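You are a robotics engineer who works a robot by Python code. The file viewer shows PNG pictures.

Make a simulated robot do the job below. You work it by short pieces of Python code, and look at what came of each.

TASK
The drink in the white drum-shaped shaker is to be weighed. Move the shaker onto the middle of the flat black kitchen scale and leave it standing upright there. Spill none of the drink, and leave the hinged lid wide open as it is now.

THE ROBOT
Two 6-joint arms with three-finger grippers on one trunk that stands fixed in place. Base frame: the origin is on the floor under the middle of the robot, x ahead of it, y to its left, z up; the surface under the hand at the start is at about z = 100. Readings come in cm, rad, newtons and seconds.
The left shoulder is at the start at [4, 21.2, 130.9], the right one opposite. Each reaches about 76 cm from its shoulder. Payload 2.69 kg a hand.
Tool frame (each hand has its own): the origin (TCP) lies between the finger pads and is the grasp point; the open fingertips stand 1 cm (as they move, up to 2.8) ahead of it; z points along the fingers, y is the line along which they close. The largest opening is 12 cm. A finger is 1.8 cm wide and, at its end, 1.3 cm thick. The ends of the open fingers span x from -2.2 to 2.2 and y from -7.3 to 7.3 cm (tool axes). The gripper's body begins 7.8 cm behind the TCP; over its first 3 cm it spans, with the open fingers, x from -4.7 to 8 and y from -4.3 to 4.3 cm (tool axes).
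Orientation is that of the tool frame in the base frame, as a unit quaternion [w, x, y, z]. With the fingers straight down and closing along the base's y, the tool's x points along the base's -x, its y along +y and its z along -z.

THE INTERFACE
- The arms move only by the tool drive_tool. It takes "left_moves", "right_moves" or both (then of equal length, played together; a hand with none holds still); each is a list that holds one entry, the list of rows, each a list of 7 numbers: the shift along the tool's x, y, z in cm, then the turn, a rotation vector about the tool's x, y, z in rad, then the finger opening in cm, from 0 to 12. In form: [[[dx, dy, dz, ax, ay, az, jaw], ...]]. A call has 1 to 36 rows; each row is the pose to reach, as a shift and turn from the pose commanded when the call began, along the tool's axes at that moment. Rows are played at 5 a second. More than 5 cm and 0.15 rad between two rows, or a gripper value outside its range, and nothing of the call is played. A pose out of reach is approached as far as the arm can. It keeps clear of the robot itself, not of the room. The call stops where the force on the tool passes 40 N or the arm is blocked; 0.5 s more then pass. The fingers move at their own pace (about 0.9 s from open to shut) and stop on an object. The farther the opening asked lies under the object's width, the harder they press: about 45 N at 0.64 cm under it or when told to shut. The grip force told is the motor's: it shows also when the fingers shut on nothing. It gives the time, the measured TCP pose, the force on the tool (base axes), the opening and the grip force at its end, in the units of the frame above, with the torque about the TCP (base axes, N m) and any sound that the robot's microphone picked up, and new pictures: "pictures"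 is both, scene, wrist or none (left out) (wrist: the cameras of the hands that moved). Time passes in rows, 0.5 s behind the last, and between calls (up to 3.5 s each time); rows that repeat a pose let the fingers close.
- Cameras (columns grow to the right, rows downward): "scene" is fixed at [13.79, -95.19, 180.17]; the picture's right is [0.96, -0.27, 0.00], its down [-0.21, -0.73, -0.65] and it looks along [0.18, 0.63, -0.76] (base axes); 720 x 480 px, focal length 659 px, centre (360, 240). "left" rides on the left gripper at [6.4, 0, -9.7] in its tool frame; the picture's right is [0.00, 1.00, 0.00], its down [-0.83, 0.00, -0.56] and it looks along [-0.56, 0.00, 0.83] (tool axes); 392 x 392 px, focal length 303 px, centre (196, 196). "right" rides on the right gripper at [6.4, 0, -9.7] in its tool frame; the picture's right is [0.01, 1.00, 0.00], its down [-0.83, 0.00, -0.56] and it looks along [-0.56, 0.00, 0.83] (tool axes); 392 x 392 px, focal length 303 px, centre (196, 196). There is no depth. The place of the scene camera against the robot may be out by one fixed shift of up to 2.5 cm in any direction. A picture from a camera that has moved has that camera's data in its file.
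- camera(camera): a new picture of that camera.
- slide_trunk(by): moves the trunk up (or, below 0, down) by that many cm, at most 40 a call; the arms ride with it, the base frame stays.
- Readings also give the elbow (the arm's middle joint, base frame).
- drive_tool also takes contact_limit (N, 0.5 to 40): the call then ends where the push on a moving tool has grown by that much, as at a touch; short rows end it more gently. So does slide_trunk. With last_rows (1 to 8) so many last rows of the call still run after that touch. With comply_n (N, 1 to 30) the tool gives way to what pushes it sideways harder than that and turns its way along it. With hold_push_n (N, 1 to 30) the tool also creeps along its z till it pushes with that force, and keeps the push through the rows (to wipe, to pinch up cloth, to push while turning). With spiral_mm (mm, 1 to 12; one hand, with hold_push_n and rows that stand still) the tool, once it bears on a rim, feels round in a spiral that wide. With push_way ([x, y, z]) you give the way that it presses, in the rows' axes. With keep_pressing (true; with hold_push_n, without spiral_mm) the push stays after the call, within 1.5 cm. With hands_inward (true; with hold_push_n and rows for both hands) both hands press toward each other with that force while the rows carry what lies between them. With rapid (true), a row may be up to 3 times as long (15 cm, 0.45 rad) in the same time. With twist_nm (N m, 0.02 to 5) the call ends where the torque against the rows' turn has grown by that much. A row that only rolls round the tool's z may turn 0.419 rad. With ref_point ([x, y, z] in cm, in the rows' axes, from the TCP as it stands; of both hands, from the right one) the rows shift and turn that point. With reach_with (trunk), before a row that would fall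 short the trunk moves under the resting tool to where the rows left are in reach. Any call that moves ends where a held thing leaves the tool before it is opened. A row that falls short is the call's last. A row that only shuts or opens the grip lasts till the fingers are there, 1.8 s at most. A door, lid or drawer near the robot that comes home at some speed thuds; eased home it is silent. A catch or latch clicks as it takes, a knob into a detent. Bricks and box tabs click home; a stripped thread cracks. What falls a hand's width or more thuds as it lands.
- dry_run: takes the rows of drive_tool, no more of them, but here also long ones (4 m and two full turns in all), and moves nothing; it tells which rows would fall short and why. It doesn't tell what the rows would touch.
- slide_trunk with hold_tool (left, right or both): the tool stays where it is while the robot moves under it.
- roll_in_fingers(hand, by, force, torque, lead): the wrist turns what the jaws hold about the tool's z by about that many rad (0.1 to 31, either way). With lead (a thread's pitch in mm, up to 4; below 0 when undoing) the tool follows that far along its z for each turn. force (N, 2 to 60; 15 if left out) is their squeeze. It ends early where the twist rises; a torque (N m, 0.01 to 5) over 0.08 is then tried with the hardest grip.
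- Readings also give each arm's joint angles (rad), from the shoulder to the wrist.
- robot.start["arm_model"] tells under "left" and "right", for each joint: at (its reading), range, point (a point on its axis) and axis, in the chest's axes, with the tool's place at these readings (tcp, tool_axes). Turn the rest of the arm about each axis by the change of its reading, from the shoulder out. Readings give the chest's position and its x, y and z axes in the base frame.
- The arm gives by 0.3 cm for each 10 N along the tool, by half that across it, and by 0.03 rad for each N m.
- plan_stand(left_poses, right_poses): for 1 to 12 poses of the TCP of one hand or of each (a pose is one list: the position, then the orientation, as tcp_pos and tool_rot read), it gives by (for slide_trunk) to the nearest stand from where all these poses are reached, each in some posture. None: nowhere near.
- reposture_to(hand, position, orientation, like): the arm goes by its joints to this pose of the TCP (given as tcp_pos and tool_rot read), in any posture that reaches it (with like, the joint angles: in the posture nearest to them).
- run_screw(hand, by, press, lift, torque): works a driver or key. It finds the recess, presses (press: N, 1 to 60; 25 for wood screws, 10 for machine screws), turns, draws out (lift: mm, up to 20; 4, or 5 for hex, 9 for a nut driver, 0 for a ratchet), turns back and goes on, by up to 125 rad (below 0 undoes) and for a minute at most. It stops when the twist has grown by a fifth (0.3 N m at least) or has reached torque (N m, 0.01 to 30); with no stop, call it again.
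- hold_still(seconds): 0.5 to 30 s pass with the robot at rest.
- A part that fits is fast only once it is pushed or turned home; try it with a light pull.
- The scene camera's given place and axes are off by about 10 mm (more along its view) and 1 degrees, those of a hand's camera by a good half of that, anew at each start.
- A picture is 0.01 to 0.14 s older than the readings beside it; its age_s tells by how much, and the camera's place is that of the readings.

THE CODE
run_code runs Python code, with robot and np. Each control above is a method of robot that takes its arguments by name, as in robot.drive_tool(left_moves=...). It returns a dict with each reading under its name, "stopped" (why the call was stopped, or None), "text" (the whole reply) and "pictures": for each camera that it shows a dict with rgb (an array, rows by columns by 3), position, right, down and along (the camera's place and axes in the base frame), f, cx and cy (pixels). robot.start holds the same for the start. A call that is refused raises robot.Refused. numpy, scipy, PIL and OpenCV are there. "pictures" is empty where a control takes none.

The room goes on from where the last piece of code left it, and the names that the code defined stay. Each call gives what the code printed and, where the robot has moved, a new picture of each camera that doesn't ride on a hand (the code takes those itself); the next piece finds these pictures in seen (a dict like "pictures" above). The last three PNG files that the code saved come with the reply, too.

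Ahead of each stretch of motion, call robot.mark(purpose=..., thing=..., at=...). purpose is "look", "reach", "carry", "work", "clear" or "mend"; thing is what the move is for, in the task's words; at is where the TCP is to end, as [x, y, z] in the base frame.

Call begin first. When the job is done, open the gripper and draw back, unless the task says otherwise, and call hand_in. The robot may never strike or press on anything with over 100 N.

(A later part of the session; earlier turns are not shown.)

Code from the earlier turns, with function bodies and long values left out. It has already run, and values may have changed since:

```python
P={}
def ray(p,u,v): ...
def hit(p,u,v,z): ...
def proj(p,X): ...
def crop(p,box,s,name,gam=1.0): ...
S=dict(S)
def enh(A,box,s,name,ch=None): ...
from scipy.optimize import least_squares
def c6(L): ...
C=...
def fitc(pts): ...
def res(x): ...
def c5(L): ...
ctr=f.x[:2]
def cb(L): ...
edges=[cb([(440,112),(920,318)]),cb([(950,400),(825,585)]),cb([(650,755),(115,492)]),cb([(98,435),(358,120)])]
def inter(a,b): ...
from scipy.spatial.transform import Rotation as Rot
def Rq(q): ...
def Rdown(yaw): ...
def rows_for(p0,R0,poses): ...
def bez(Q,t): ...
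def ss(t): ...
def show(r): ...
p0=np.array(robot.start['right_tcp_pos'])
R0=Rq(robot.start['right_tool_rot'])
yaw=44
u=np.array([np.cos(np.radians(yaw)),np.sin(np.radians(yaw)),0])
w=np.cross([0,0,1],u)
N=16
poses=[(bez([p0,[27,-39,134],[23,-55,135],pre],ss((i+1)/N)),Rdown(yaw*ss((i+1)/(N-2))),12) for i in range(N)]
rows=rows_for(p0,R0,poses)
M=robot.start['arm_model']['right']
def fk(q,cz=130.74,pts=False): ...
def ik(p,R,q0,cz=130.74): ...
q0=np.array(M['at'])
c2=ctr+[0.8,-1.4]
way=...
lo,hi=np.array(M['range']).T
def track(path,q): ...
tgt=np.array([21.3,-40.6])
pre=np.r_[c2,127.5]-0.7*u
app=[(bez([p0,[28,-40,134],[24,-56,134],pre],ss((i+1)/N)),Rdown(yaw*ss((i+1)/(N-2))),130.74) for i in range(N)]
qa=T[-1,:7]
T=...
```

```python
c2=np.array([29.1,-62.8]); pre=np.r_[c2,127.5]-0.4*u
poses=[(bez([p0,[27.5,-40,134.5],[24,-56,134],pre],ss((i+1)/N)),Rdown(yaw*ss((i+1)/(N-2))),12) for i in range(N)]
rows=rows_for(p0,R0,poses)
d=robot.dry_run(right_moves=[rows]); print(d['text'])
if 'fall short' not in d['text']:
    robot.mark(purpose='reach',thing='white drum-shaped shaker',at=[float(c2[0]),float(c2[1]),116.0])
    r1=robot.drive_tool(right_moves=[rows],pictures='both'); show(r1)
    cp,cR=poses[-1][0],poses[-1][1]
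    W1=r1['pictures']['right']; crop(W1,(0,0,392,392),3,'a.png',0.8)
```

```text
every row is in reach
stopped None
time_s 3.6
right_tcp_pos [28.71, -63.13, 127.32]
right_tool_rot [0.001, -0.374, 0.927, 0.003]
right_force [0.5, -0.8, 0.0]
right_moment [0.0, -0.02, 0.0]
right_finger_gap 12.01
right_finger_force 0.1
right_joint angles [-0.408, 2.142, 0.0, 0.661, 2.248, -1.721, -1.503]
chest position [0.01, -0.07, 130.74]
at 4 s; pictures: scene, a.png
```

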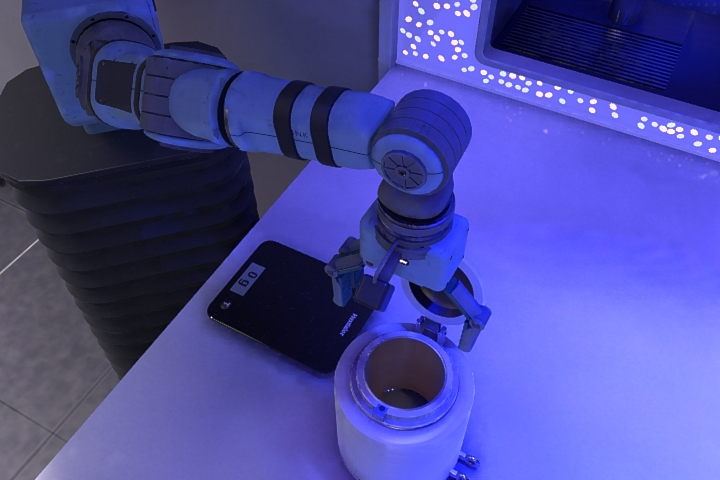

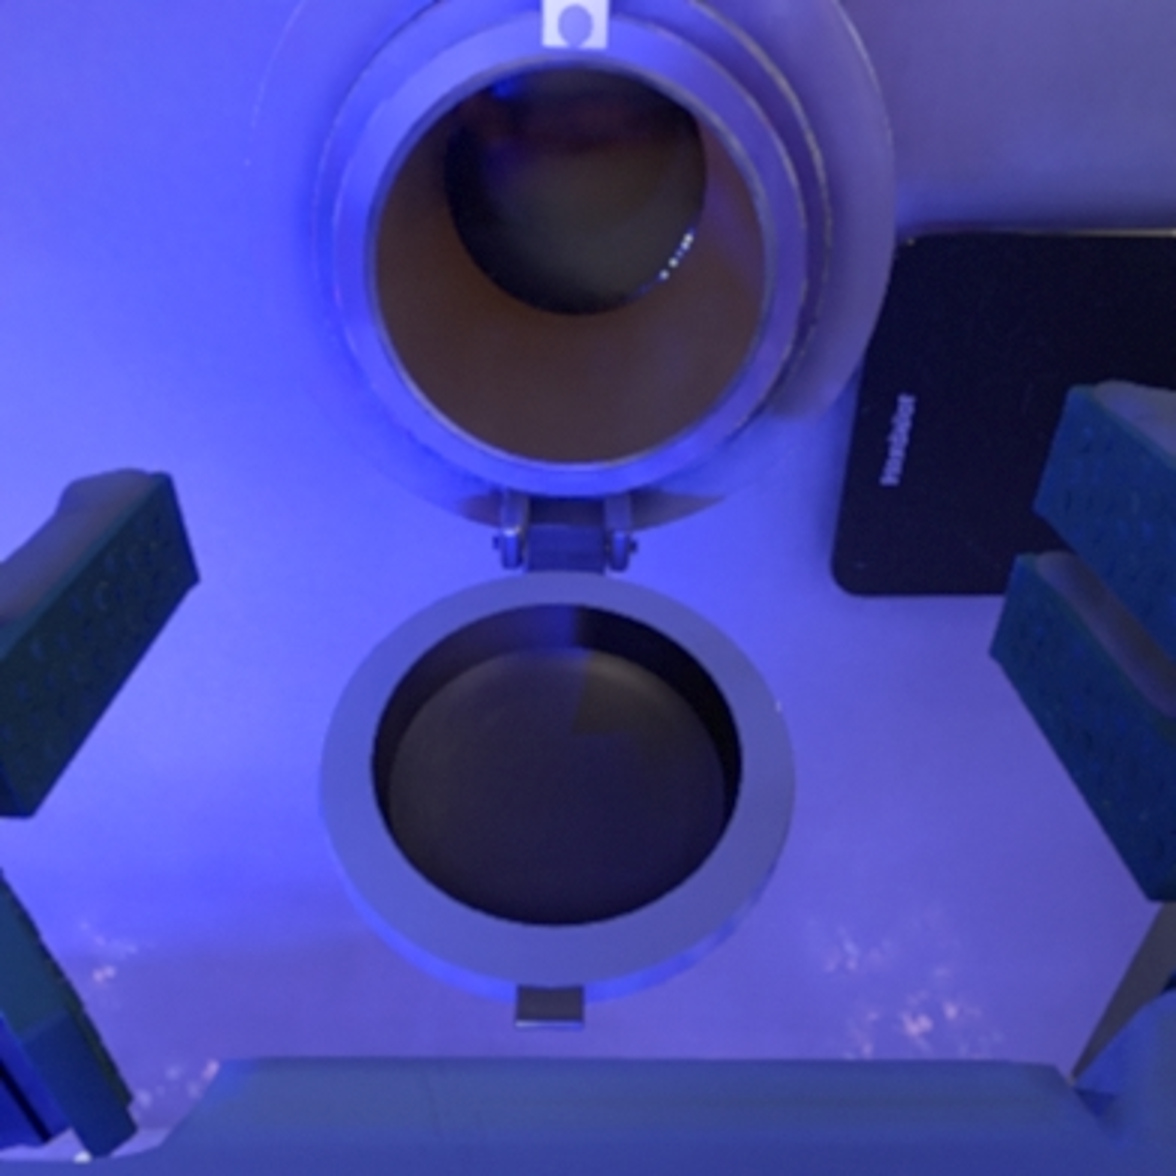

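```python
def avg(cam,n=5):
    L=[robot.camera(camera=cam)['pictures'][cam] for i in range(n)]
    p=dict(L[-1]); p['rgb']=np.mean([np.array(l['rgb']).astype(float) for l in L],0); return p
W1=avg('right'); S1=avg('scene')
enh(W1['rgb'],(70,0,310,200),5,'a.png')
crop(S1,(310,220,510,380),6,'b.png',0.7)
def c3(L): return np.array(L,float)/3
tp,tR=np.array(r1['right_tcp_pos']),Rq(r1['right_tool_rot'])
FT=np.array([[0.9,-6,1],[-0.9,-6,1],[2.2,6,1],[0.4,6,1],[-0.4,6,1],[-2.2,6,1]])
FO=c3([(168,474),(199,580),(1070,388),(1035,508),(1020,556),(990,652)])
print(np.c_[proj(W1,tp+tR.apply(FT)),FO])
print('cam in tool',tR.inv().apply(W1['position']-tp))
inner=c3([(375,270),(395,175),(450,108),(570,66),(690,112),(750,195),(765,270),(740,365),(670,435),(570,463),(470,435),(400,360)])
for z in (114,115,116,117,118): print(z,np.round(fitc(np.array([hit(W1,*q,z) for q in inner])),2))
def tri(L):
    A_=np.zeros((3,3));b=np.zeros(3)
    for p,q in L:
        o,d=ray(p,*q); m=np.eye(3)-np.outer(d,d); A_+=m; b+=m@o
    X=np.linalg.solve(A_,b); return X,[np.round(proj(p,X)-q,1) for p,q in L]
print('H logo',tri([(W1,c3([(890,484)])[0]),(P['right'],np.array([171,66])/2)]))
for z in (101,102,103): print(z,hit(W1,*c3([(890,484)])[0],z),hit(P['right'],85.5,33,z))
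```

```text
[[ 46.07 157.95  56.   158.  ]
 [ 57.28 195.54  66.33 193.33]
 [355.96 128.21 356.67 129.33]
 [342.9  170.33 345.   169.33]
 [337.75 186.95 340.   185.33]
 [327.37 220.45 330.   217.33]]
cam in tool [ 6.34 -0.02 -9.91]
114 [ 29.05 -63.38   4.86   0.02]
115 [ 28.84 -63.56   4.65   0.02]
116 [ 28.63 -63.74   4.44   0.02]
117 [ 28.42 -63.93   4.23   0.02]
118 [ 28.21 -64.11   4.02   0.02]
H logo (array([ 28.14, -45.  , 101.26]), [array([-0.6,  0.4]), array([-0.1, -1.1])])
101 [ 28.08 -44.84 101.  ] [ 28.26 -45.09 101.  ]
102 [ 27.97 -45.47 102.  ] [ 28.16 -44.77 102.  ]
103 [ 27.86 -46.1  103.  ] [ 28.06 -44.44 103.  ]
at 4 s; pictures: a.png, b.png
```

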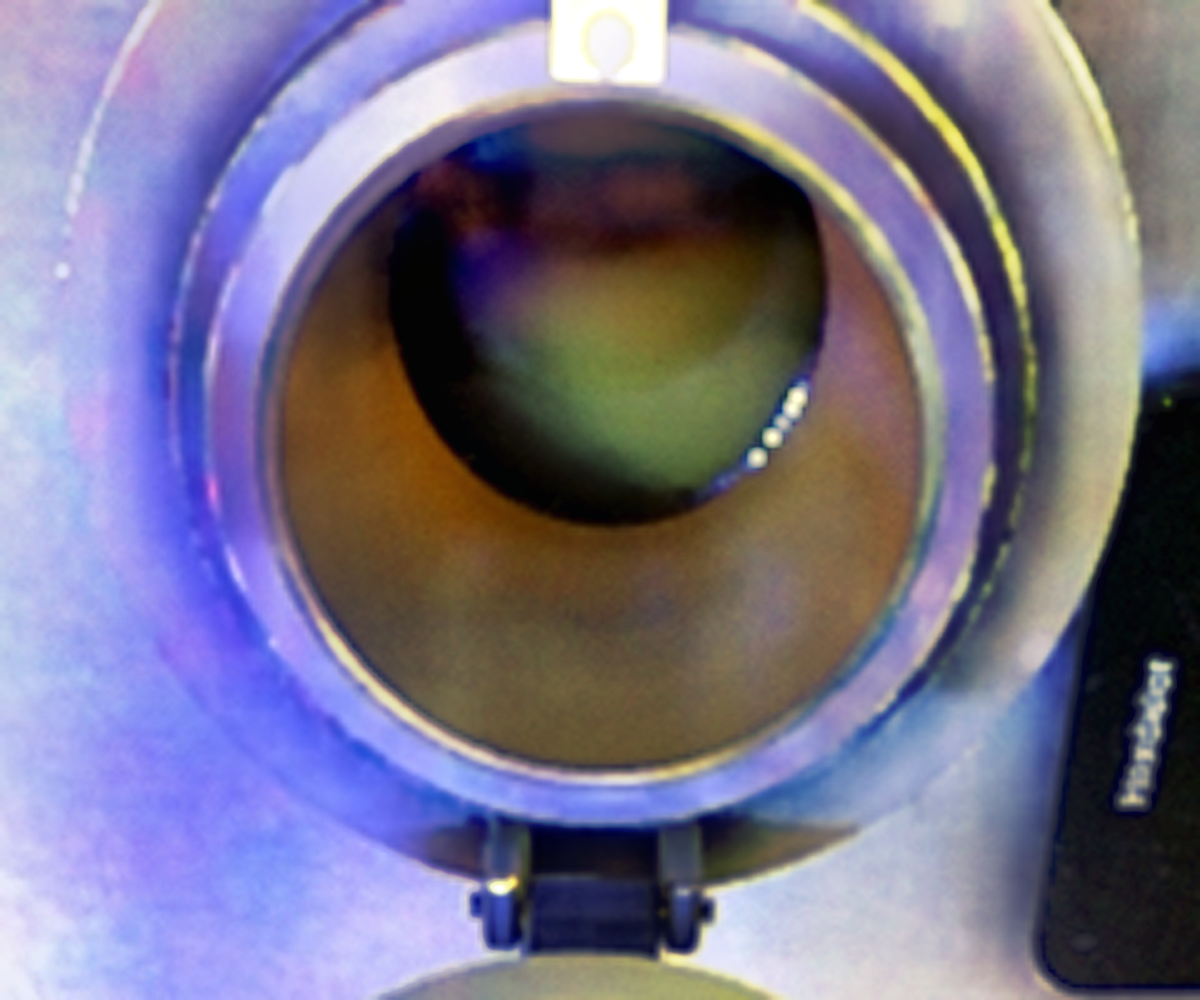

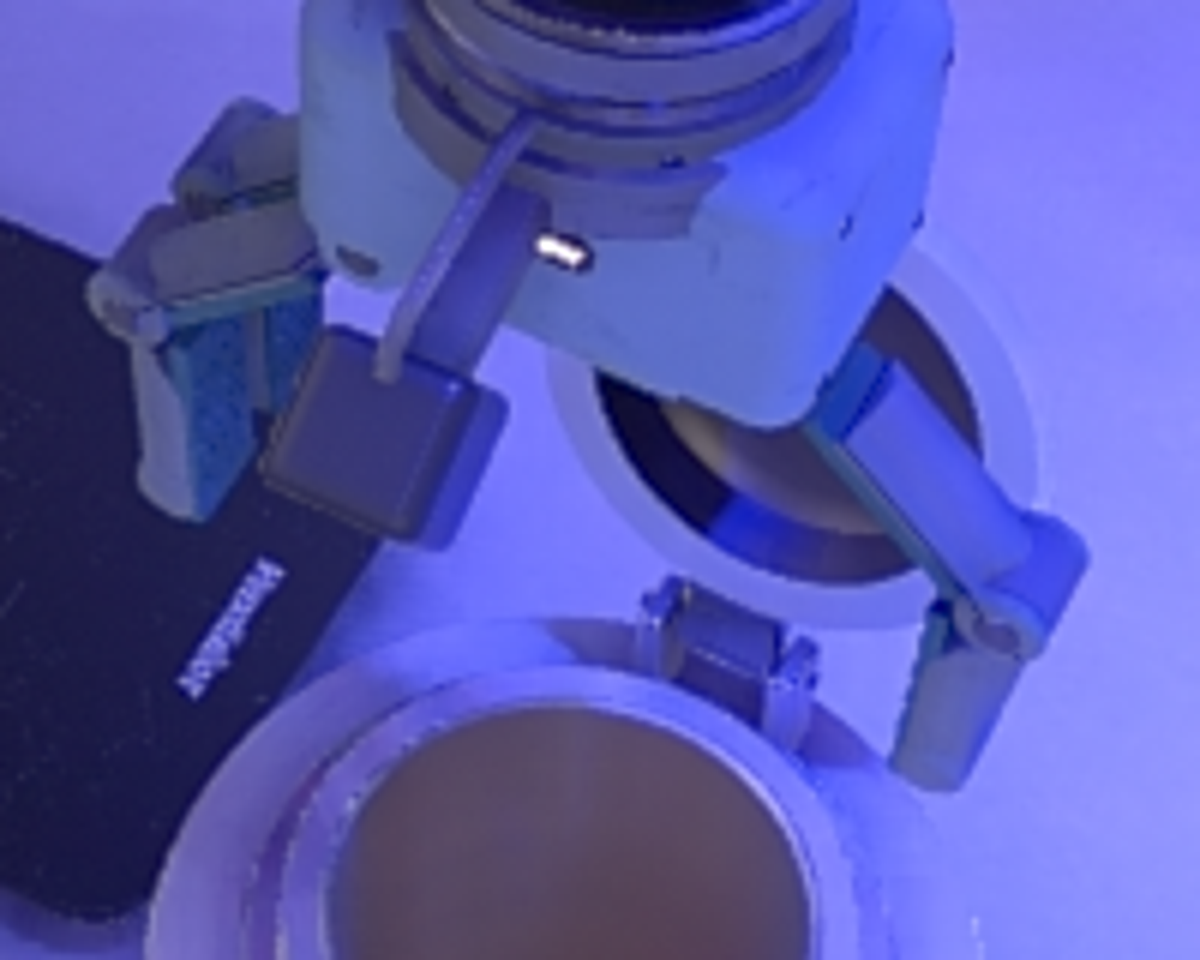

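```python
def e5(L): return np.array(L,float)/5+[70,0]
def s6(L): return np.array(L,float)/6+[310,220]
def a6(L): return np.array(L,float)/6+[270,40]
def k6(L): return np.array(L,float)/6+[320,300]
W0=P['right']
views={'S':S,'W0':W0,'W1':W1}
circ=[('S','inner',C['inner']+.42),('S','outer',C['outer']+.42),('S','ring',C['ring']+.42),('S','shoulder',C['shoulder']+.42),('S','bottom',C['bottom']+.42),
('W1','inner',e5([(285,450),(310,300),(400,180),(600,105),(800,185),(900,335),(922,450),(885,605),(760,730),(600,768),(440,728),(325,605)])),
('W1','outer',e5([(207,430),(230,275),(300,160),(420,68),(530,26),(700,28),(830,98),(925,200),(985,350),(992,480),(955,615),(860,735),(740,805),(600,826),(460,805),(330,715),(235,580)])),
('W1','ring',e5([(172,390),(200,230),(255,125),(370,15),(830,15),(950,135),(1010,265),(1034,420),(1005,580),(945,680),(200,560)])),
('W1','shoulder',e5([(72,210),(100,115),(145,15),(1060,15),(1120,170),(1142,330),(1115,520),(1040,670),(850,835),(740,878),(450,870)]))]
pts={'H':[('W1',e5([(1133,806)])[0]),('W0',np.array([85.5,33])),('S',s6([(272,567)])[0])],
'r':[('W1',e5([(1160,660)])[0]),('S',s6([(188,690)])[0])],
'hole':[('W1',e5([(608,40)])[0]),('S',k6([(372,648)])[0])],
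'tab':[('W1',c3([(550,1024)])[0]),('S',c5([(697,108)])[0]+.4)]}
known=[('W1',tp+tR.apply(FT),FO,2.0),
('S',tp+tR.apply([[0.9,-6,1],[0.9,-7.3,1],[2.2,6,1],[0.4,6,1]]),s6([(890,770),(955,795),(200,522),(255,440)]),1.5),
('S',p0+R0.apply([[0.9,-7.3,1],[-0.9,-7.3,1],[2.2,6,1],[0.4,6,1],[-0.4,6,1],[-2.2,6,1]]),a6([(578,990),(662,976),(360,612),(433,598),(468,592),(540,578)]),1.5)]
def adj(p,d):
    B=np.array([p['right'],p['down'],p['along']]).T; q=dict(p)
    q['position']=p['position']+B@d[:3]; B2=B@Rot.from_rotvec(d[3:]).as_matrix()
    q['right'],q['down'],q['along']=B2.T; return q
def unpack(x):
    V={k:adj(p,x[:6] if k=='S' else x[6:12]) for k,p in views.items()}
    cx,cy,R,zs,zr,ri,ro,zg,rg,zt,zi=x[12:23]
    G={'inner':(zi,ri),'outer':(zr,ro),'ring':(zg,rg),'shoulder':(zs,R),'bottom':(zt+.2,R)}
    return V,np.array([cx,cy]),G,dict(zip(pts,x[23:].reshape(-1,3)))
def ba(x):
    V,c,G,X=unpack(x); o=[x[:3]/1.5,x[3:6]/0.015,x[6:9]/0.45,x[9:12]/0.008,[(x[21]-100)/0.4,(x[22]-x[16]+.1)/0.15]]
    for v,k,Q in circ:
        z,r=G[k]; h=np.array([hit(V[v],*q,z) for q in Q]); dist=np.linalg.norm(h-V[v]['position'],axis=1)
        o.append((np.linalg.norm(h[:,:2]-c,axis=1)-r)/dist*V[v]['f']/1.2)
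    for k,L in pts.items():
        for v,q in L: o.append((proj(V[v],X[k])-q)/(2 if k=='tab' else 0.7))
    for v,XX,Q,s in known: o.append(((proj(V[v],XX)-Q)/s).ravel())
    return np.concatenate(o)
def solve():
    x0=np.r_[np.zeros(12),28.8,-63.5,7.9,114.3,116,4.36,5.33,114.7,6.13,100,116,np.ravel([tri([(views[v],q) for v,q in L])[0] for L in pts.values()])]
    s=least_squares(ba,x0); sd=np.sqrt(np.diag(np.linalg.inv(s.jac.T@s.jac)))
    print('rms',np.std(s.fun)); print('scene',s.x[:3],np.degrees(s.x[3:6]),'hand',s.x[6:9],np.degrees(s.x[9:12])); print(s.x[12:23]); print(sd[12:23])
    V,c,G,X=unpack(s.x)
    for k in X: print(k,X[k],'u',round((X[k][:2]-c)@u[:2],2),'w',round((X[k][:2]-c)@w[:2],2))
    for v,XX,Q,_ in known: print(v,(proj(V[v],XX)-Q).ravel())
    return s.x
xs=solve()
```

```text
rms 0.5109536670309477
scene [ 0.9   1.32 -2.43] [0.07 0.17 0.82] hand [-0.25 -0.02 -0.34] [-0.4   0.02 -0.  ]
[ 28.74 -63.93   7.9  114.34 116.4    4.4    5.38 115.18   6.17  99.91
 116.37]
[0.07 0.07 0.07 0.21 0.2  0.04 0.05 0.21 0.05 0.34 0.2 ]
H [ 28.24 -45.2  101.71] u 12.65 w 13.82
r [ 25.33 -48.49 102.44] u 8.27 w 13.47
hole [ 24.93 -67.47 116.76] u -5.2 w 0.1
tab [ 34.69 -58.59 129.29] u 7.99 w -0.29
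W1 [ 0.01 -0.76 -0.03  0.47  1.23 -0.91 -0.11 -0.03 -0.25  0.13 -0.64  0.77]
S [-0.63 -0.73  1.    0.86  0.18 -0.   -0.11  1.05]
S [ 0.55  0.73  0.08  0.08  0.1  -0.25  0.4  -0.41  0.07 -0.52  0.41 -0.66]
at 4 s; pictures: none, as the robot has not moved
```

```python
robot.mark(purpose='reach',thing='white drum-shaped shaker',at=[28.74,-63.93,116.7])
r2=robot.slide_trunk(by=-8.3); show(r2); print(r2['left_force'],r2['left_tcp_pos'])
W2=avg('right'); S2=avg('scene')
crop(W2,(0,0,392,392),3,'a.png',0.8)
crop(S2,(310,240,510,440),5,'b.png',0.7)
enh(W2['rgb'],(0,0,392,300),3,'c.png');
```

```text
stopped None
time_s 5.2
right_tcp_pos [28.7, -63.13, 119.17]
right_tool_rot [0.001, -0.375, 0.927, 0.0]
right_force [0.3, 0.9, -0.3]
right_moment [-0.01, 0.01, -0.01]
right_finger_gap 12.01
right_finger_force 0.1
right_joint angles [-0.414, 2.145, 0.0, 0.654, 2.253, -1.721, -1.506]
chest position [-0.07, -0.02, 122.35]
[0.2, -0.3, -0.5] [25.25, 29.08, 113.44]
at 5 s; pictures: scene, a.png, b.png, c.png
```

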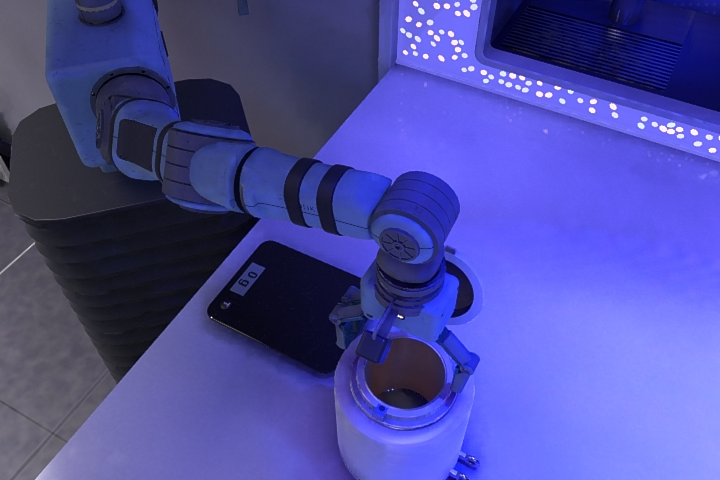

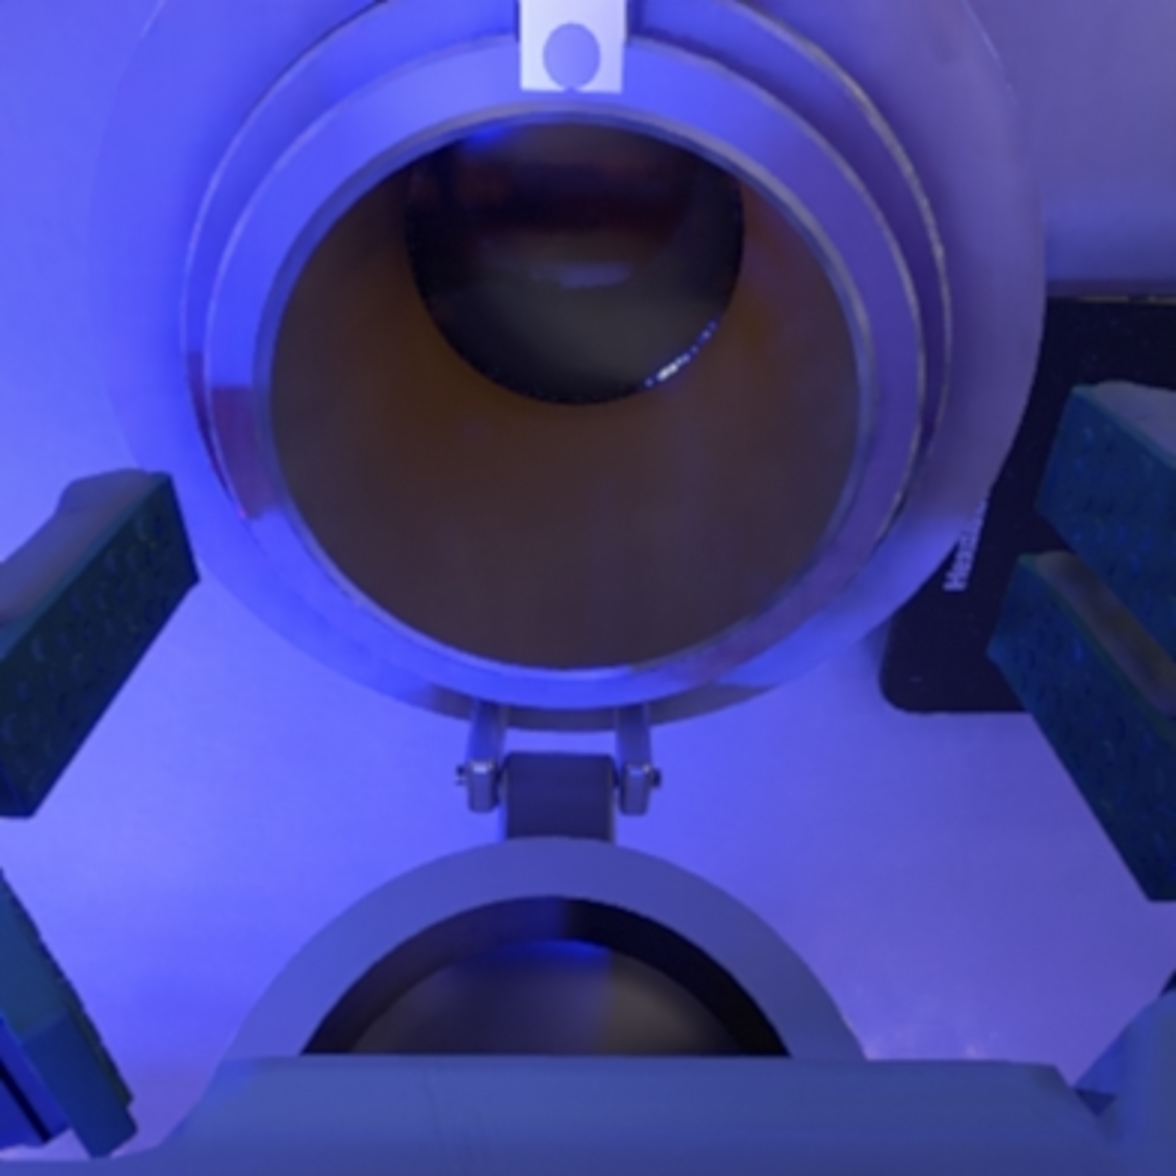

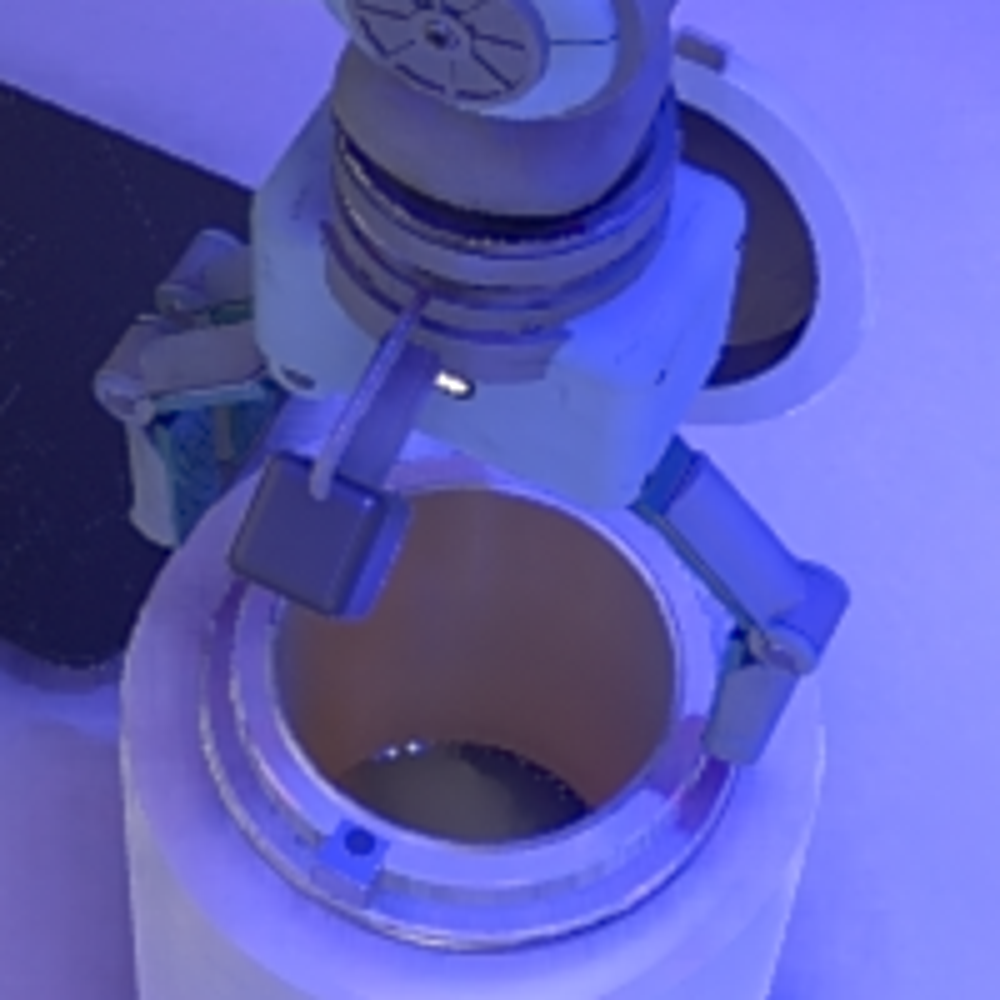

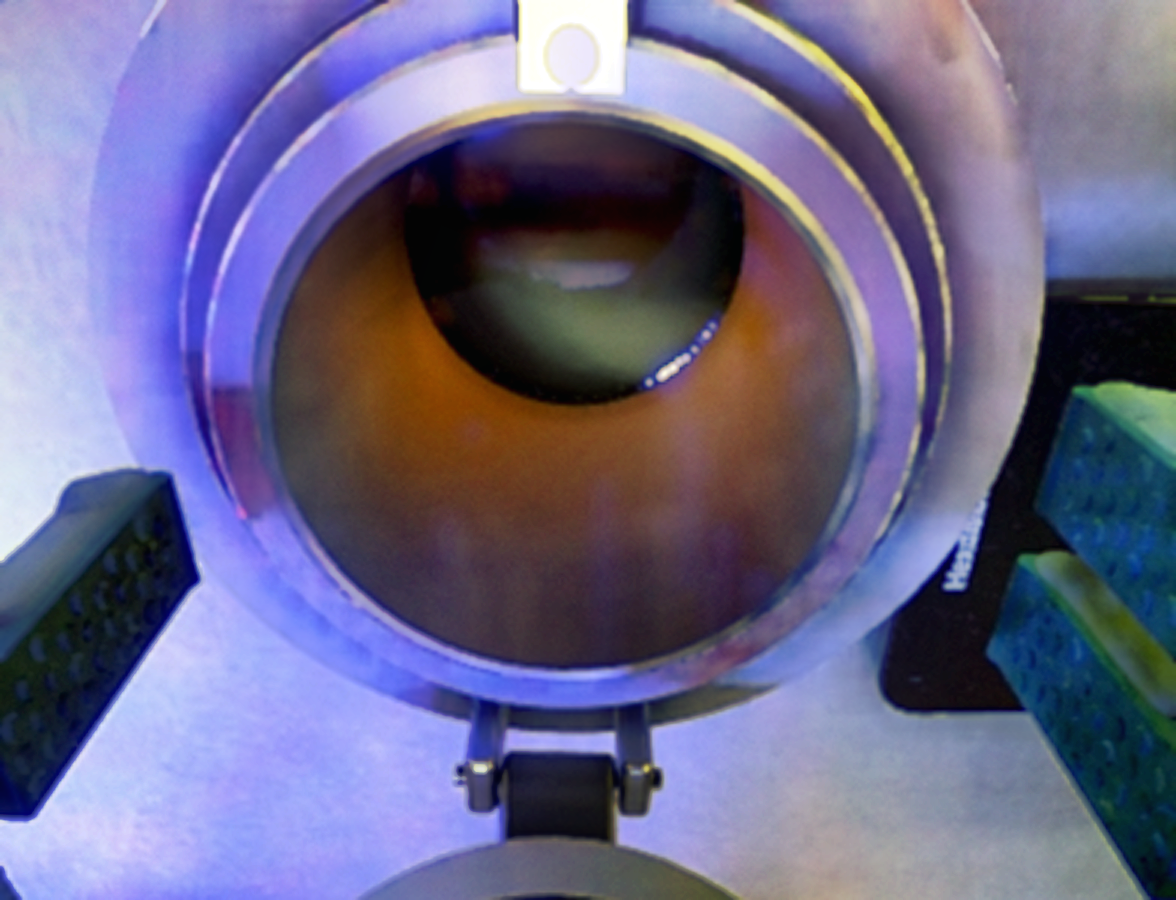

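```python
views['W2']=W2
tp2,tR2=np.array(r2['right_tcp_pos']),Rq(r2['right_tool_rot'])
circ+=[('W2','inner',c3([(273,400),(300,280),(400,172),(570,123),(740,177),(830,285),(858,400),(820,540),(710,637),(570,667),(425,635),(315,540)])),
('W2','outer',c3([(207,380),(235,250),(310,130),(400,70),(500,37),(640,40),(760,90),(850,175),(905,290),(922,400),(895,520),(810,625),(690,688),(560,706),(430,682),(320,615),(243,515)])),
('W2','ring',c3([(182,330),(205,200),(270,90),(365,12),(750,10),(860,100),(925,215),(950,340),(930,450),(200,440)])),
('W2','shoulder',c3([(150,20),(105,130),(90,260),(115,420),(290,650),(400,703),(560,731),(740,700),(880,620),(990,490),(1040,330),(1035,170),(985,30)]))]
pts['H'].append(('W2',c3([(955,589)])[0])); pts['hole'].append(('W2',c3([(571,56)])[0]))
pts['pinL']=[('W2',c3([(458,773)])[0]),('W1',e5([(473,903)])[0]),('S',k6([(757,200)])[0])]
pts['pinR']=[('W2',c3([(661,778)])[0]),('W1',e5([(714,909)])[0])]
known.append(('S',tp2+tR2.apply([[0.9,-6,1],[0.9,-7.3,1],[2.2,6,1]]),np.array([(706,748),(752,767),(173,548)])/5+[310,240],1.5))
xs=solve()
V,c,G,X=unpack(xs)
for z in (101.5,102,102.5):
    K=np.array([hit(V['S'],*(inter(edges[i],edges[(i+1)%4])+.4),z) for i in range(4)])
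    print(z,K.mean(0),'u',(K-np.r_[c,0])@u,'w',(K-np.r_[c,0])@w)
    for v,Q in [('W1',[(1050,234),(930,596),(845,480)]),('W2',[(1100,298),(960,712),(886,650)])]:
        H_=np.array([hit(V[v],*q,z) for q in c3(Q)])-np.r_[c,0]; print('  ',v,H_@u,H_@w)
    H_=np.array([hit(V['W0'],*q,z) for q in np.array([(400,40),(300,152),(130,85)])/2])-np.r_[c,0]; print('   W0',H_@u,H_@w)
    H_=np.array([hit(V['S'],*(q+.4),z) for q in cb([(380,240),(268,382),(312,210),(178,425)])])-K.mean(0); print('   display/T',H_@u,H_@w)
liq=c3([(405,215),(430,325),(490,385),(570,405),(660,385),(720,320),(745,230)])
for z in (102,103,104,105,106,107): print(z,np.round(fitc(np.array([hit(V['W2'],*q,z) for q in liq])),2))
```

```text
rms 0.5698735778977625
scene [ 0.89  1.65 -2.16] [0.32 0.19 0.76] hand [-0.26 -0.13 -0.34] [-0.81  0.08  0.02]
[ 28.79 -63.86   7.87 114.41 116.36   4.42   5.39 115.17   6.14 100.05
 116.37]
[0.04 0.05 0.04 0.11 0.1  0.03 0.03 0.12 0.03 0.3  0.1 ]
H [ 28.34 -45.12 101.87] u 12.69 w 13.8
r [ 25.44 -48.24 102.26] u 8.43 w 13.56
hole [ 24.97 -67.4  116.76] u -5.21 w 0.11
tab [ 34.64 -58.64 129.35] u 7.83 w -0.31
pinL [ 34.72 -60.98 117.19] u 6.26 w -2.05
pinR [ 32.18 -58.21 117.21] u 6.36 w 1.71
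W1 [-0.13 -0.27 -0.05  0.8   1.43 -0.39 -0.07  0.34 -0.28  0.42 -0.77  0.85]
S [-0.51 -0.65  1.18  0.96 -0.21 -0.1  -0.44  0.95]
S [ 0.36  0.92 -0.06  0.28 -0.11  0.01  0.22 -0.14 -0.09 -0.24  0.28 -0.36]
S [-1.5  -0.58  0.69  1.1   0.35  0.74]
101.5 [ 20.71 -40.11 101.5 ] u [19.18  2.47  2.18 18.89] w [11.95 12.01 33.16 33.64]
   W1 [ 2.22 19.01 12.71] [17.99 17.09 11.92]
   W2 [ 2.25 19.09 15.86] [15.89 15.63 11.99]
   W0 [18.92 19.   11.8 ] [21.72 15.09 11.71]
   display/T [ 2.99 -3.1   2.95 -5.67] [ 7.49  7.29 10.02  8.67]
102 [ 20.67 -40.48 102.  ] u [18.84  2.24  1.95 18.55] w [11.79 11.85 32.86 33.34]
   W1 [ 2.1  18.66 12.44] [17.74 16.85 11.76]
   W2 [ 2.09 18.63 15.46] [15.61 15.35 11.77]
   W0 [18.88 18.97 11.89] [21.75 15.22 11.9 ]
   display/T [ 2.97 -3.08  2.93 -5.63] [7.44 7.24 9.95 8.62]
102.5 [ 20.63 -40.84 102.5 ] u [18.5   2.    1.72 18.22] w [11.62 11.68 32.56 33.04]
   W1 [ 1.98 18.31 12.18] [17.49 16.62 11.6 ]
   W2 [ 1.94 18.17 15.06] [15.32 15.07 11.56]
   W0 [18.85 18.93 11.97] [21.77 15.36 12.09]
   display/T [ 2.95 -3.06  2.91 -5.6 ] [7.39 7.2  9.89 8.56]
102 [ 29.32 -63.38   4.88   0.04]
103 [ 29.13 -63.55   4.7    0.04]
104 [ 28.94 -63.71   4.52   0.04]
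105 [ 28.75 -63.88   4.34   0.04]
106 [ 28.56 -64.05   4.16   0.03]
107 [ 28.37 -64.22   3.98   0.03]
at 5 s; pictures: none, as the robot has not moved
```

```python
g=np.r_[c,116.8]; dlt=g-tp2; RG=Rdown(44)
poses=[(tp2+dlt*np.array([a,a,b]),RG,12) for a,b in [(0.5,0.2),(0.95,0.52),(1,0.82),(1,1)]]
robot.mark(purpose='reach',thing='white drum-shaped shaker',at=g.tolist())
r3=robot.drive_tool(right_moves=[rows_for(tp2,RG,poses)],contact_limit=6); show(r3)
if r3['stopped'] is None:
    r4=robot.drive_tool(right_moves=[[[0,0,0,0,0,0,9.7]]]); print(r4['text'])
W3=avg('right'); S3=avg('scene')
crop(W3,(0,0,392,392),3,'a.png',0.8)
crop(S3,(310,240,510,440),5,'b.png',0.7);
```

```text
stopped None
time_s 6.5
right_tcp_pos [28.85, -63.93, 116.77]
right_tool_rot [0.0, -0.375, 0.927, 0.0]
right_force [0.8, -0.8, 1.7]
right_moment [-0.13, -0.1, -0.02]
right_finger_gap 12.01
right_finger_force 0.3
right_joint angles [-0.438, 2.107, 0.0, 0.677, 2.244, -1.667, -1.504]
chest position [-0.07, -0.02, 122.37]
time_s: 7.3
left_tcp_pos: [25.17, 29.24, 113.3]
left_tool_rot: [0.001, 0.0, 1.0, -0.002]
left_force: [-1.0, -0.3, 0.1]
left_mean force: [0.28, 0.04, -0.06]
left_moment: [0.01, -0.01, 0.01]
left_finger_gap: 12.02
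left_finger_force: 0.0
left_joint angles: [0.04, 2.562, 0.0, 2.354, -0.721, 0.97, -2.656]
left_elbow: [6.02, 37.47, 147.37]
right_tcp_pos: [28.79, -63.75, 117.62]
right_tool_rot: [0.001, -0.376, 0.927, -0.008]
right_force: [3.4, -4.6, 22.5]
right_mean force: [1.98, -3.47, 11.02]
right_moment: [-0.32, -0.18, 0.2]
right_finger_gap: 11.24
right_finger_force: 45.1
right_joint angles: [-0.421, 2.114, 0.0, 0.679, 2.232, -1.669, -1.506]
right_elbow: [12.38, -46.5, 135.14]
right joints allow a turn about the tool's z of: [4.363, -1.396]
trunk travel left (down, up): [-35.2, 14.5]
chest position: [-0.1, 0.1, 122.56]
chest axes: [[1.0, 0.0001, 0.0008], [-0.0001, 1.0, -0.0023], [-0.0008, 0.0023, 1.0]]
at 7 s; pictures: scene, a.png, b.png
```

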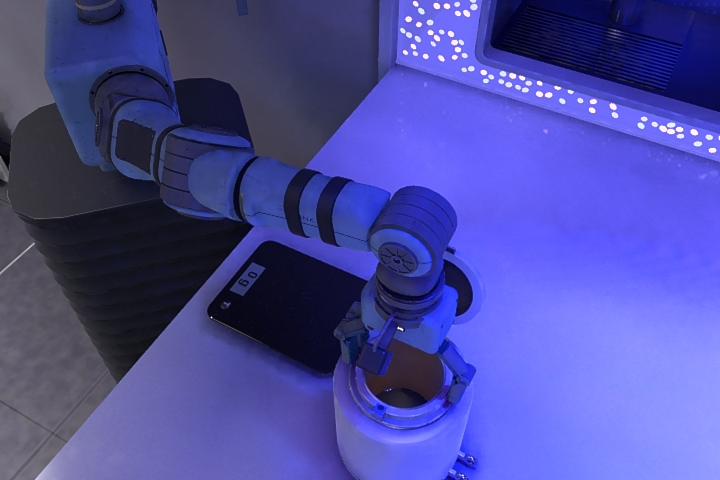

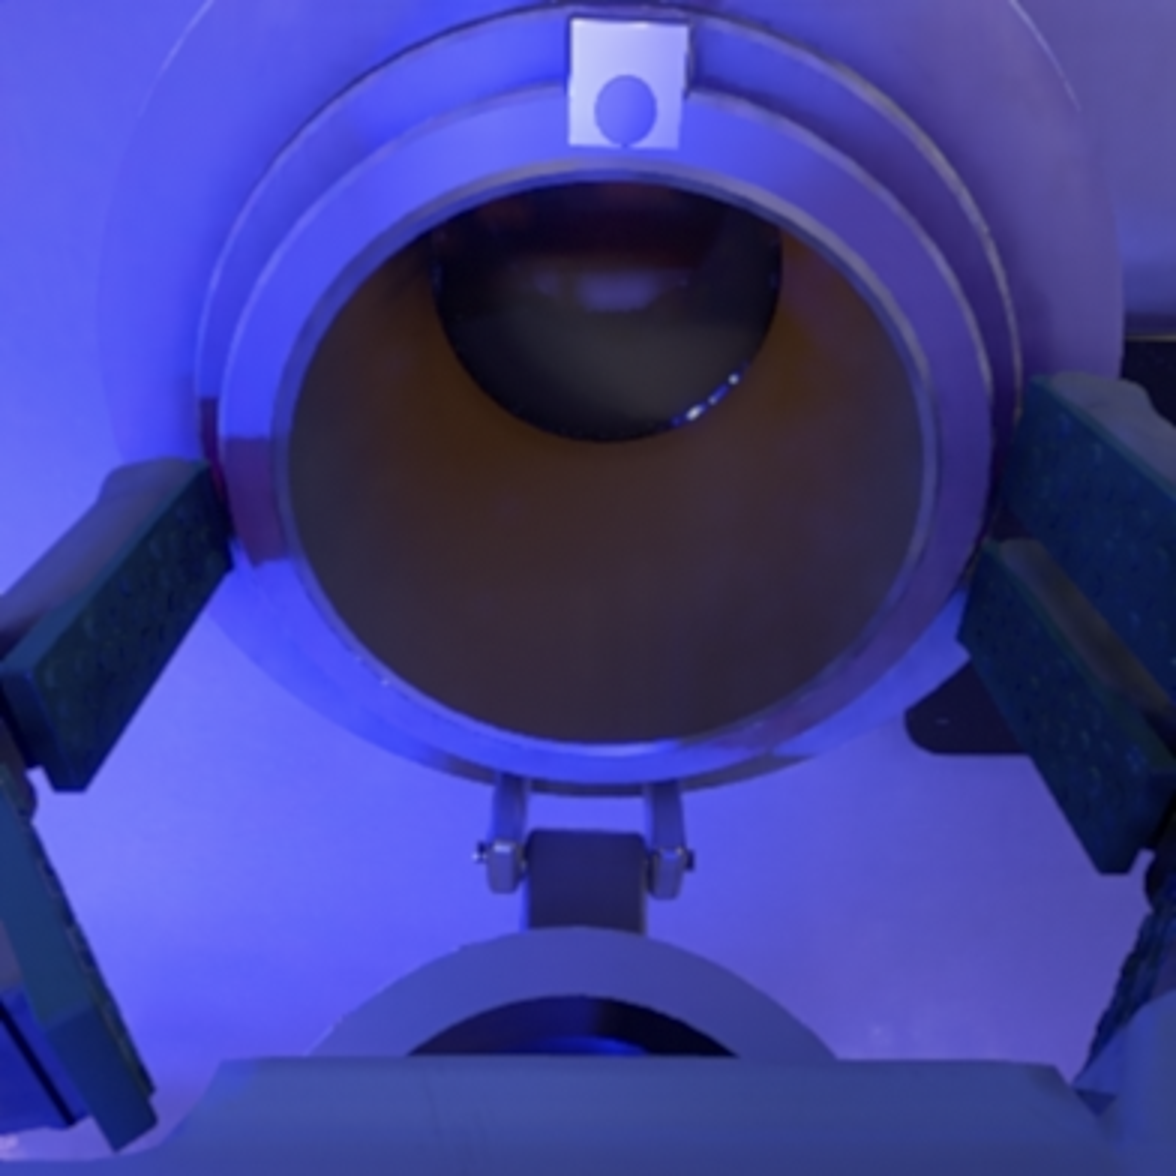

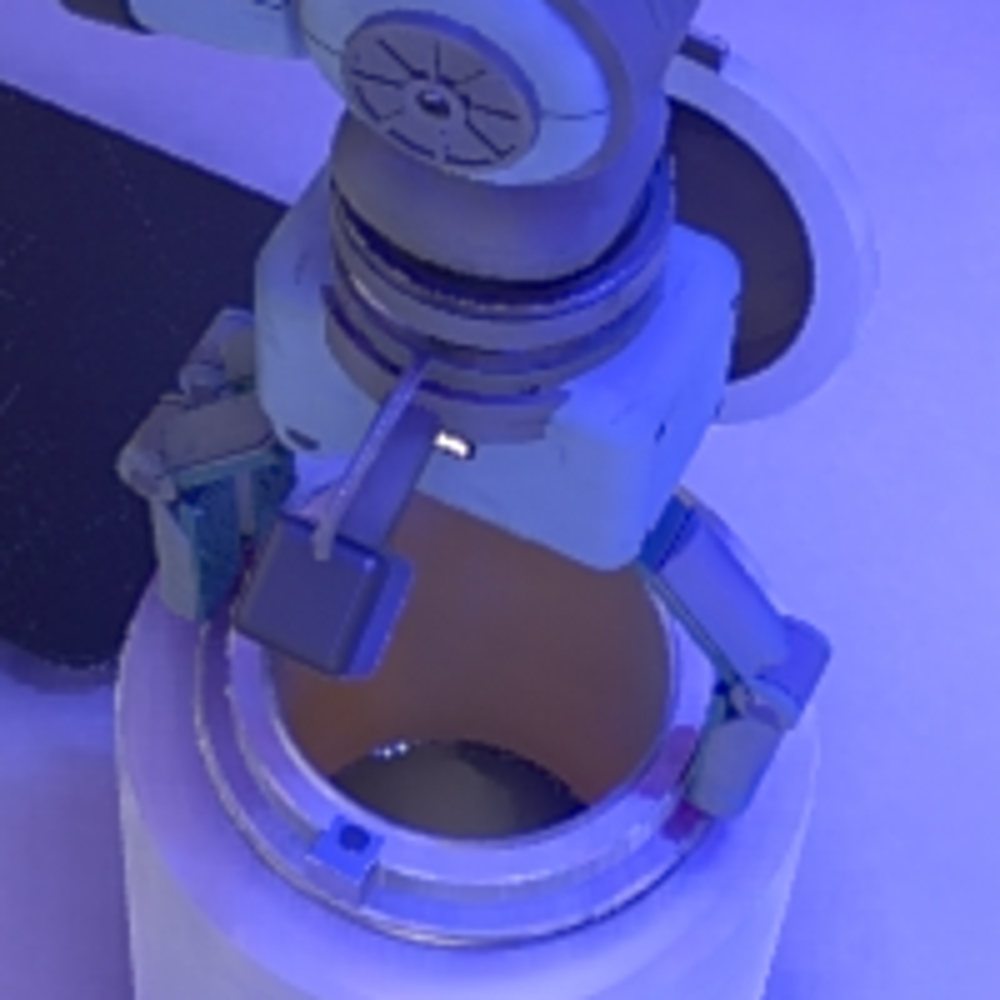

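```python
rr=robot.camera(camera='right'); print(rr['text'])
W3a=adj(W3,xs[6:12]); S3a=adj(S3,xs[:6])
tp4,tR4=np.array(r4['right_tcp_pos']),Rq(r4['right_tool_rot'])
print('cam in tool',tR4.inv().apply(W3['position']-tp4), tR2.inv().apply(W2['position']-tp2))
Q=c3([(207,460),(1027,380),(985,545),(958,638)])
def e(x):
    T_=np.array([[0.9,-x[0],x[1]],[2.2,x[0],x[1]],[-0.4,x[0],x[1]],[-2.2,x[0],x[1]]])
    return (proj(V['W2'],tp2+tR2.apply(T_))-Q).ravel()
s=least_squares(e,[5.6,1.3]); print('half gap, tip ahead',s.x,s.fun)
o3=c3([(220,430),(255,290),(340,170),(450,108),(550,86),(710,92),(830,147),(920,235),(975,340),(992,460),(960,590),(860,710),(730,768),(600,783),(450,755),(330,680),(255,580)])
for z in (116,116.36,116.7): print(z,np.round(fitc(np.array([hit(W3a,*q,z) for q in o3])),2))
enh(S3['rgb'],(425,355,485,425),15,'a.png'); enh(S['rgb'],(425,355,485,425),15,'b.png');
```

```text
taken
cam in tool [ 6.18 -0.06 -9.66] [ 6.27 -0.05 -9.69]
half gap, tip ahead [5.48 1.32] [-0.18  1.    1.78 -2.45 -0.89 -0.42 -1.41  1.13]
116 [ 28.97 -63.65   5.54   0.06]
116.36 [ 28.83 -63.8    5.37   0.06]
116.7 [ 28.69 -63.94   5.21   0.06]
at 7 s; pictures: a.png, b.png
```

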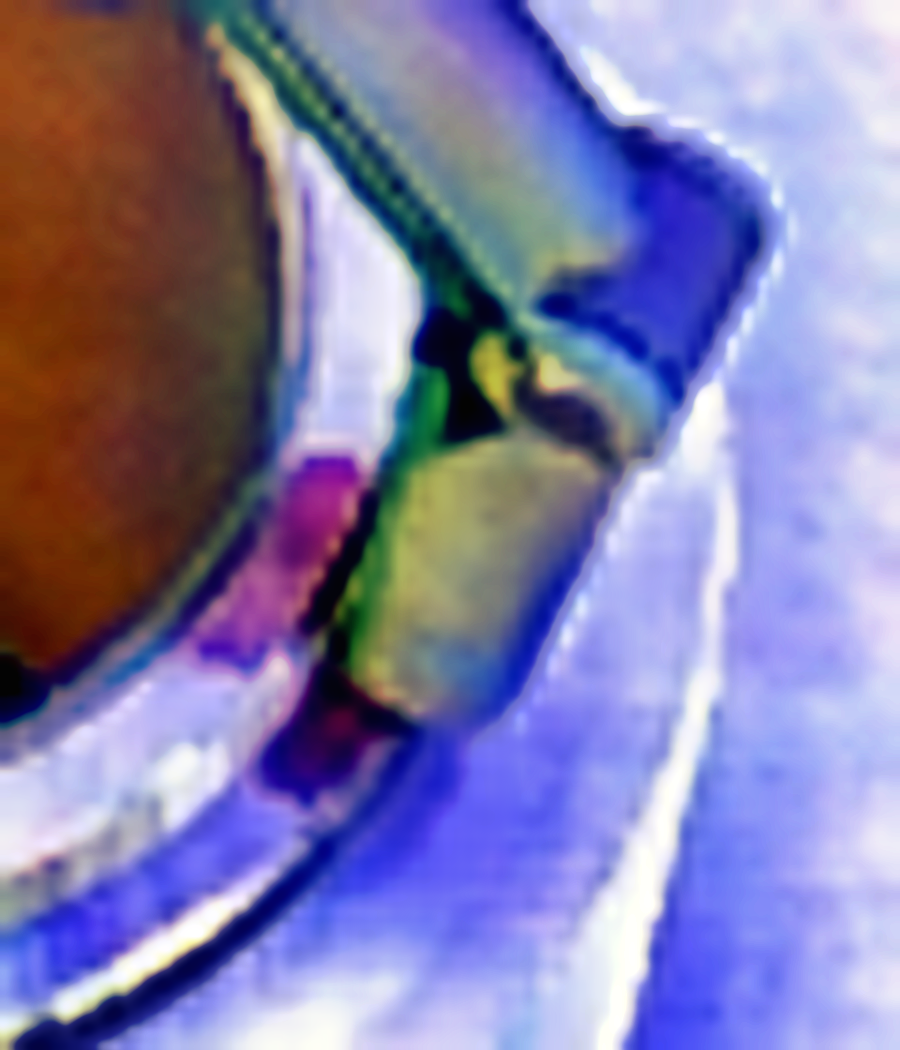

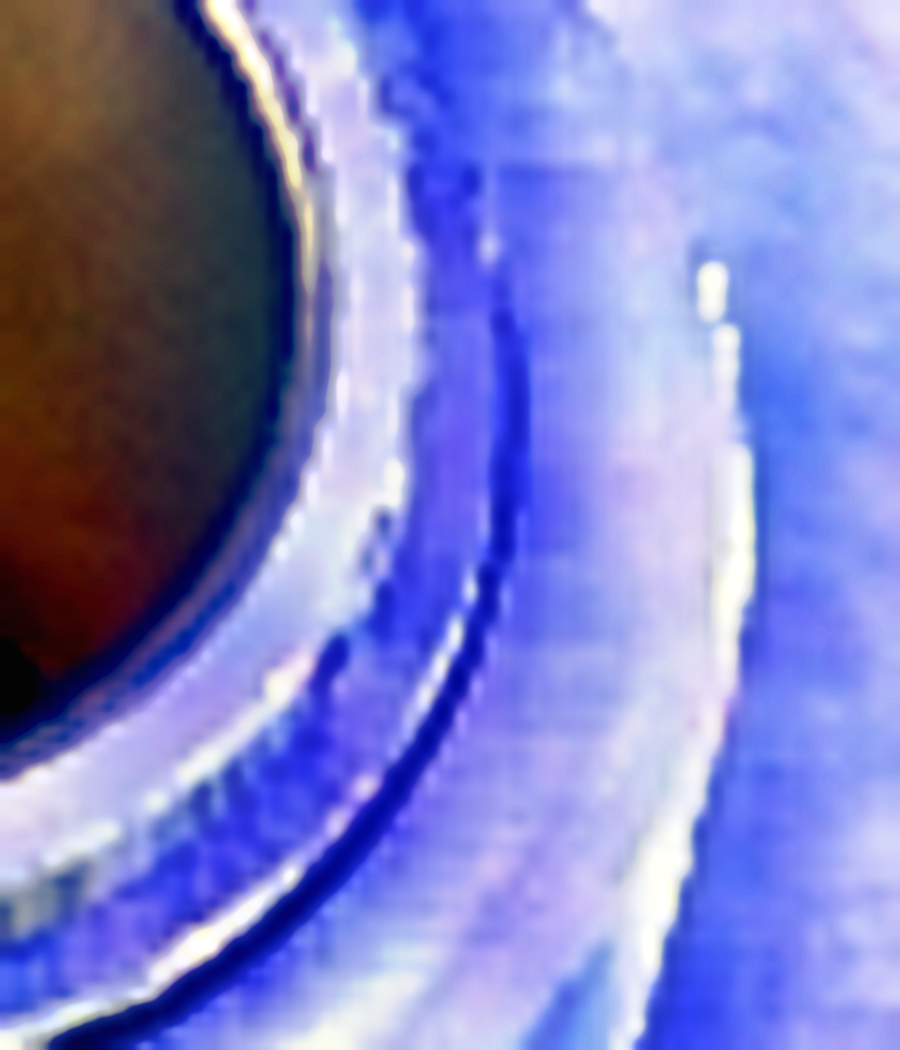

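```python
qn=np.array(r4['right_joint angles'])
cc=np.array([28.8,-63.82]); SC=c+10.4*u[:2]+21.8*w[:2]; print('target',SC)
def dirv(a): return np.array([np.cos(np.radians(a)),np.sin(np.radians(a))])
def ikb(p,R,cz,q0=qn):
    idx=[0,1,3,4,5,6]; l=lo[idx].copy(); l[1]=1.6; l[2]=0.25
    def e(x):
        q=np.zeros(7); q[idx]=x; a,b=fk(q,cz); return np.r_[a-p,30*(b*R.inv()).as_rotvec()]
    s=least_squares(e,np.array([0.1,2.2,1.6,2.2,-1.6,-0.6]),bounds=(l,hi[idx])); return s.x,np.abs(s.fun).max(),np.minimum(s.x-l,hi[idx]-s.x).min()
def rng(xy,yw):
    ok=[h for h in range(-14,22) if (lambda r:r[1]<0.02 and r[2]>0.05)(ikb(np.r_[xy,h],Rdown(yw),0))]
    return (min(ok),max(ok)) if ok else None
print('pick',cc+6.15*dirv(134),rng(cc+6.15*dirv(134),44))
for psi in (0,-25,-45,-70):
    print('turn',psi,[(np.round((1-k)*cc+k*SC+6.15*dirv(134+psi*k),1),rng((1-k)*cc+k*SC+6.15*dirv(134+psi*k),44+psi*k)) for k in (0.33,0.66,1)])
```

```text
target [ 21.13 -40.95]
pick [ 24.53 -59.4 ] (-5, 6)
turn 0 [(array([ 22. , -51.8]), None), (array([ 19.5, -44.3]), None), (array([ 16.9, -36.5]), (-2, 9))]
turn -25 [(array([ 22.7, -51.3]), None), (array([ 20.9, -43.3]), (1, 11)), (array([ 19.1, -35.1]), (-6, 6))]
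turn -45 [(array([ 23.3, -50.9]), (2, 7)), (array([ 22.2, -42.8]), (-2, 12)), (array([ 21.2, -34.8]), (-9, 5))]
turn -70 [(array([ 24.1, -50.5]), (0, 9)), (array([ 24. , -42.6]), (-5, 11)), (array([ 23.8, -35.4]), (-13, 4))]
at 7 s; pictures: none, as the robot has not moved
```

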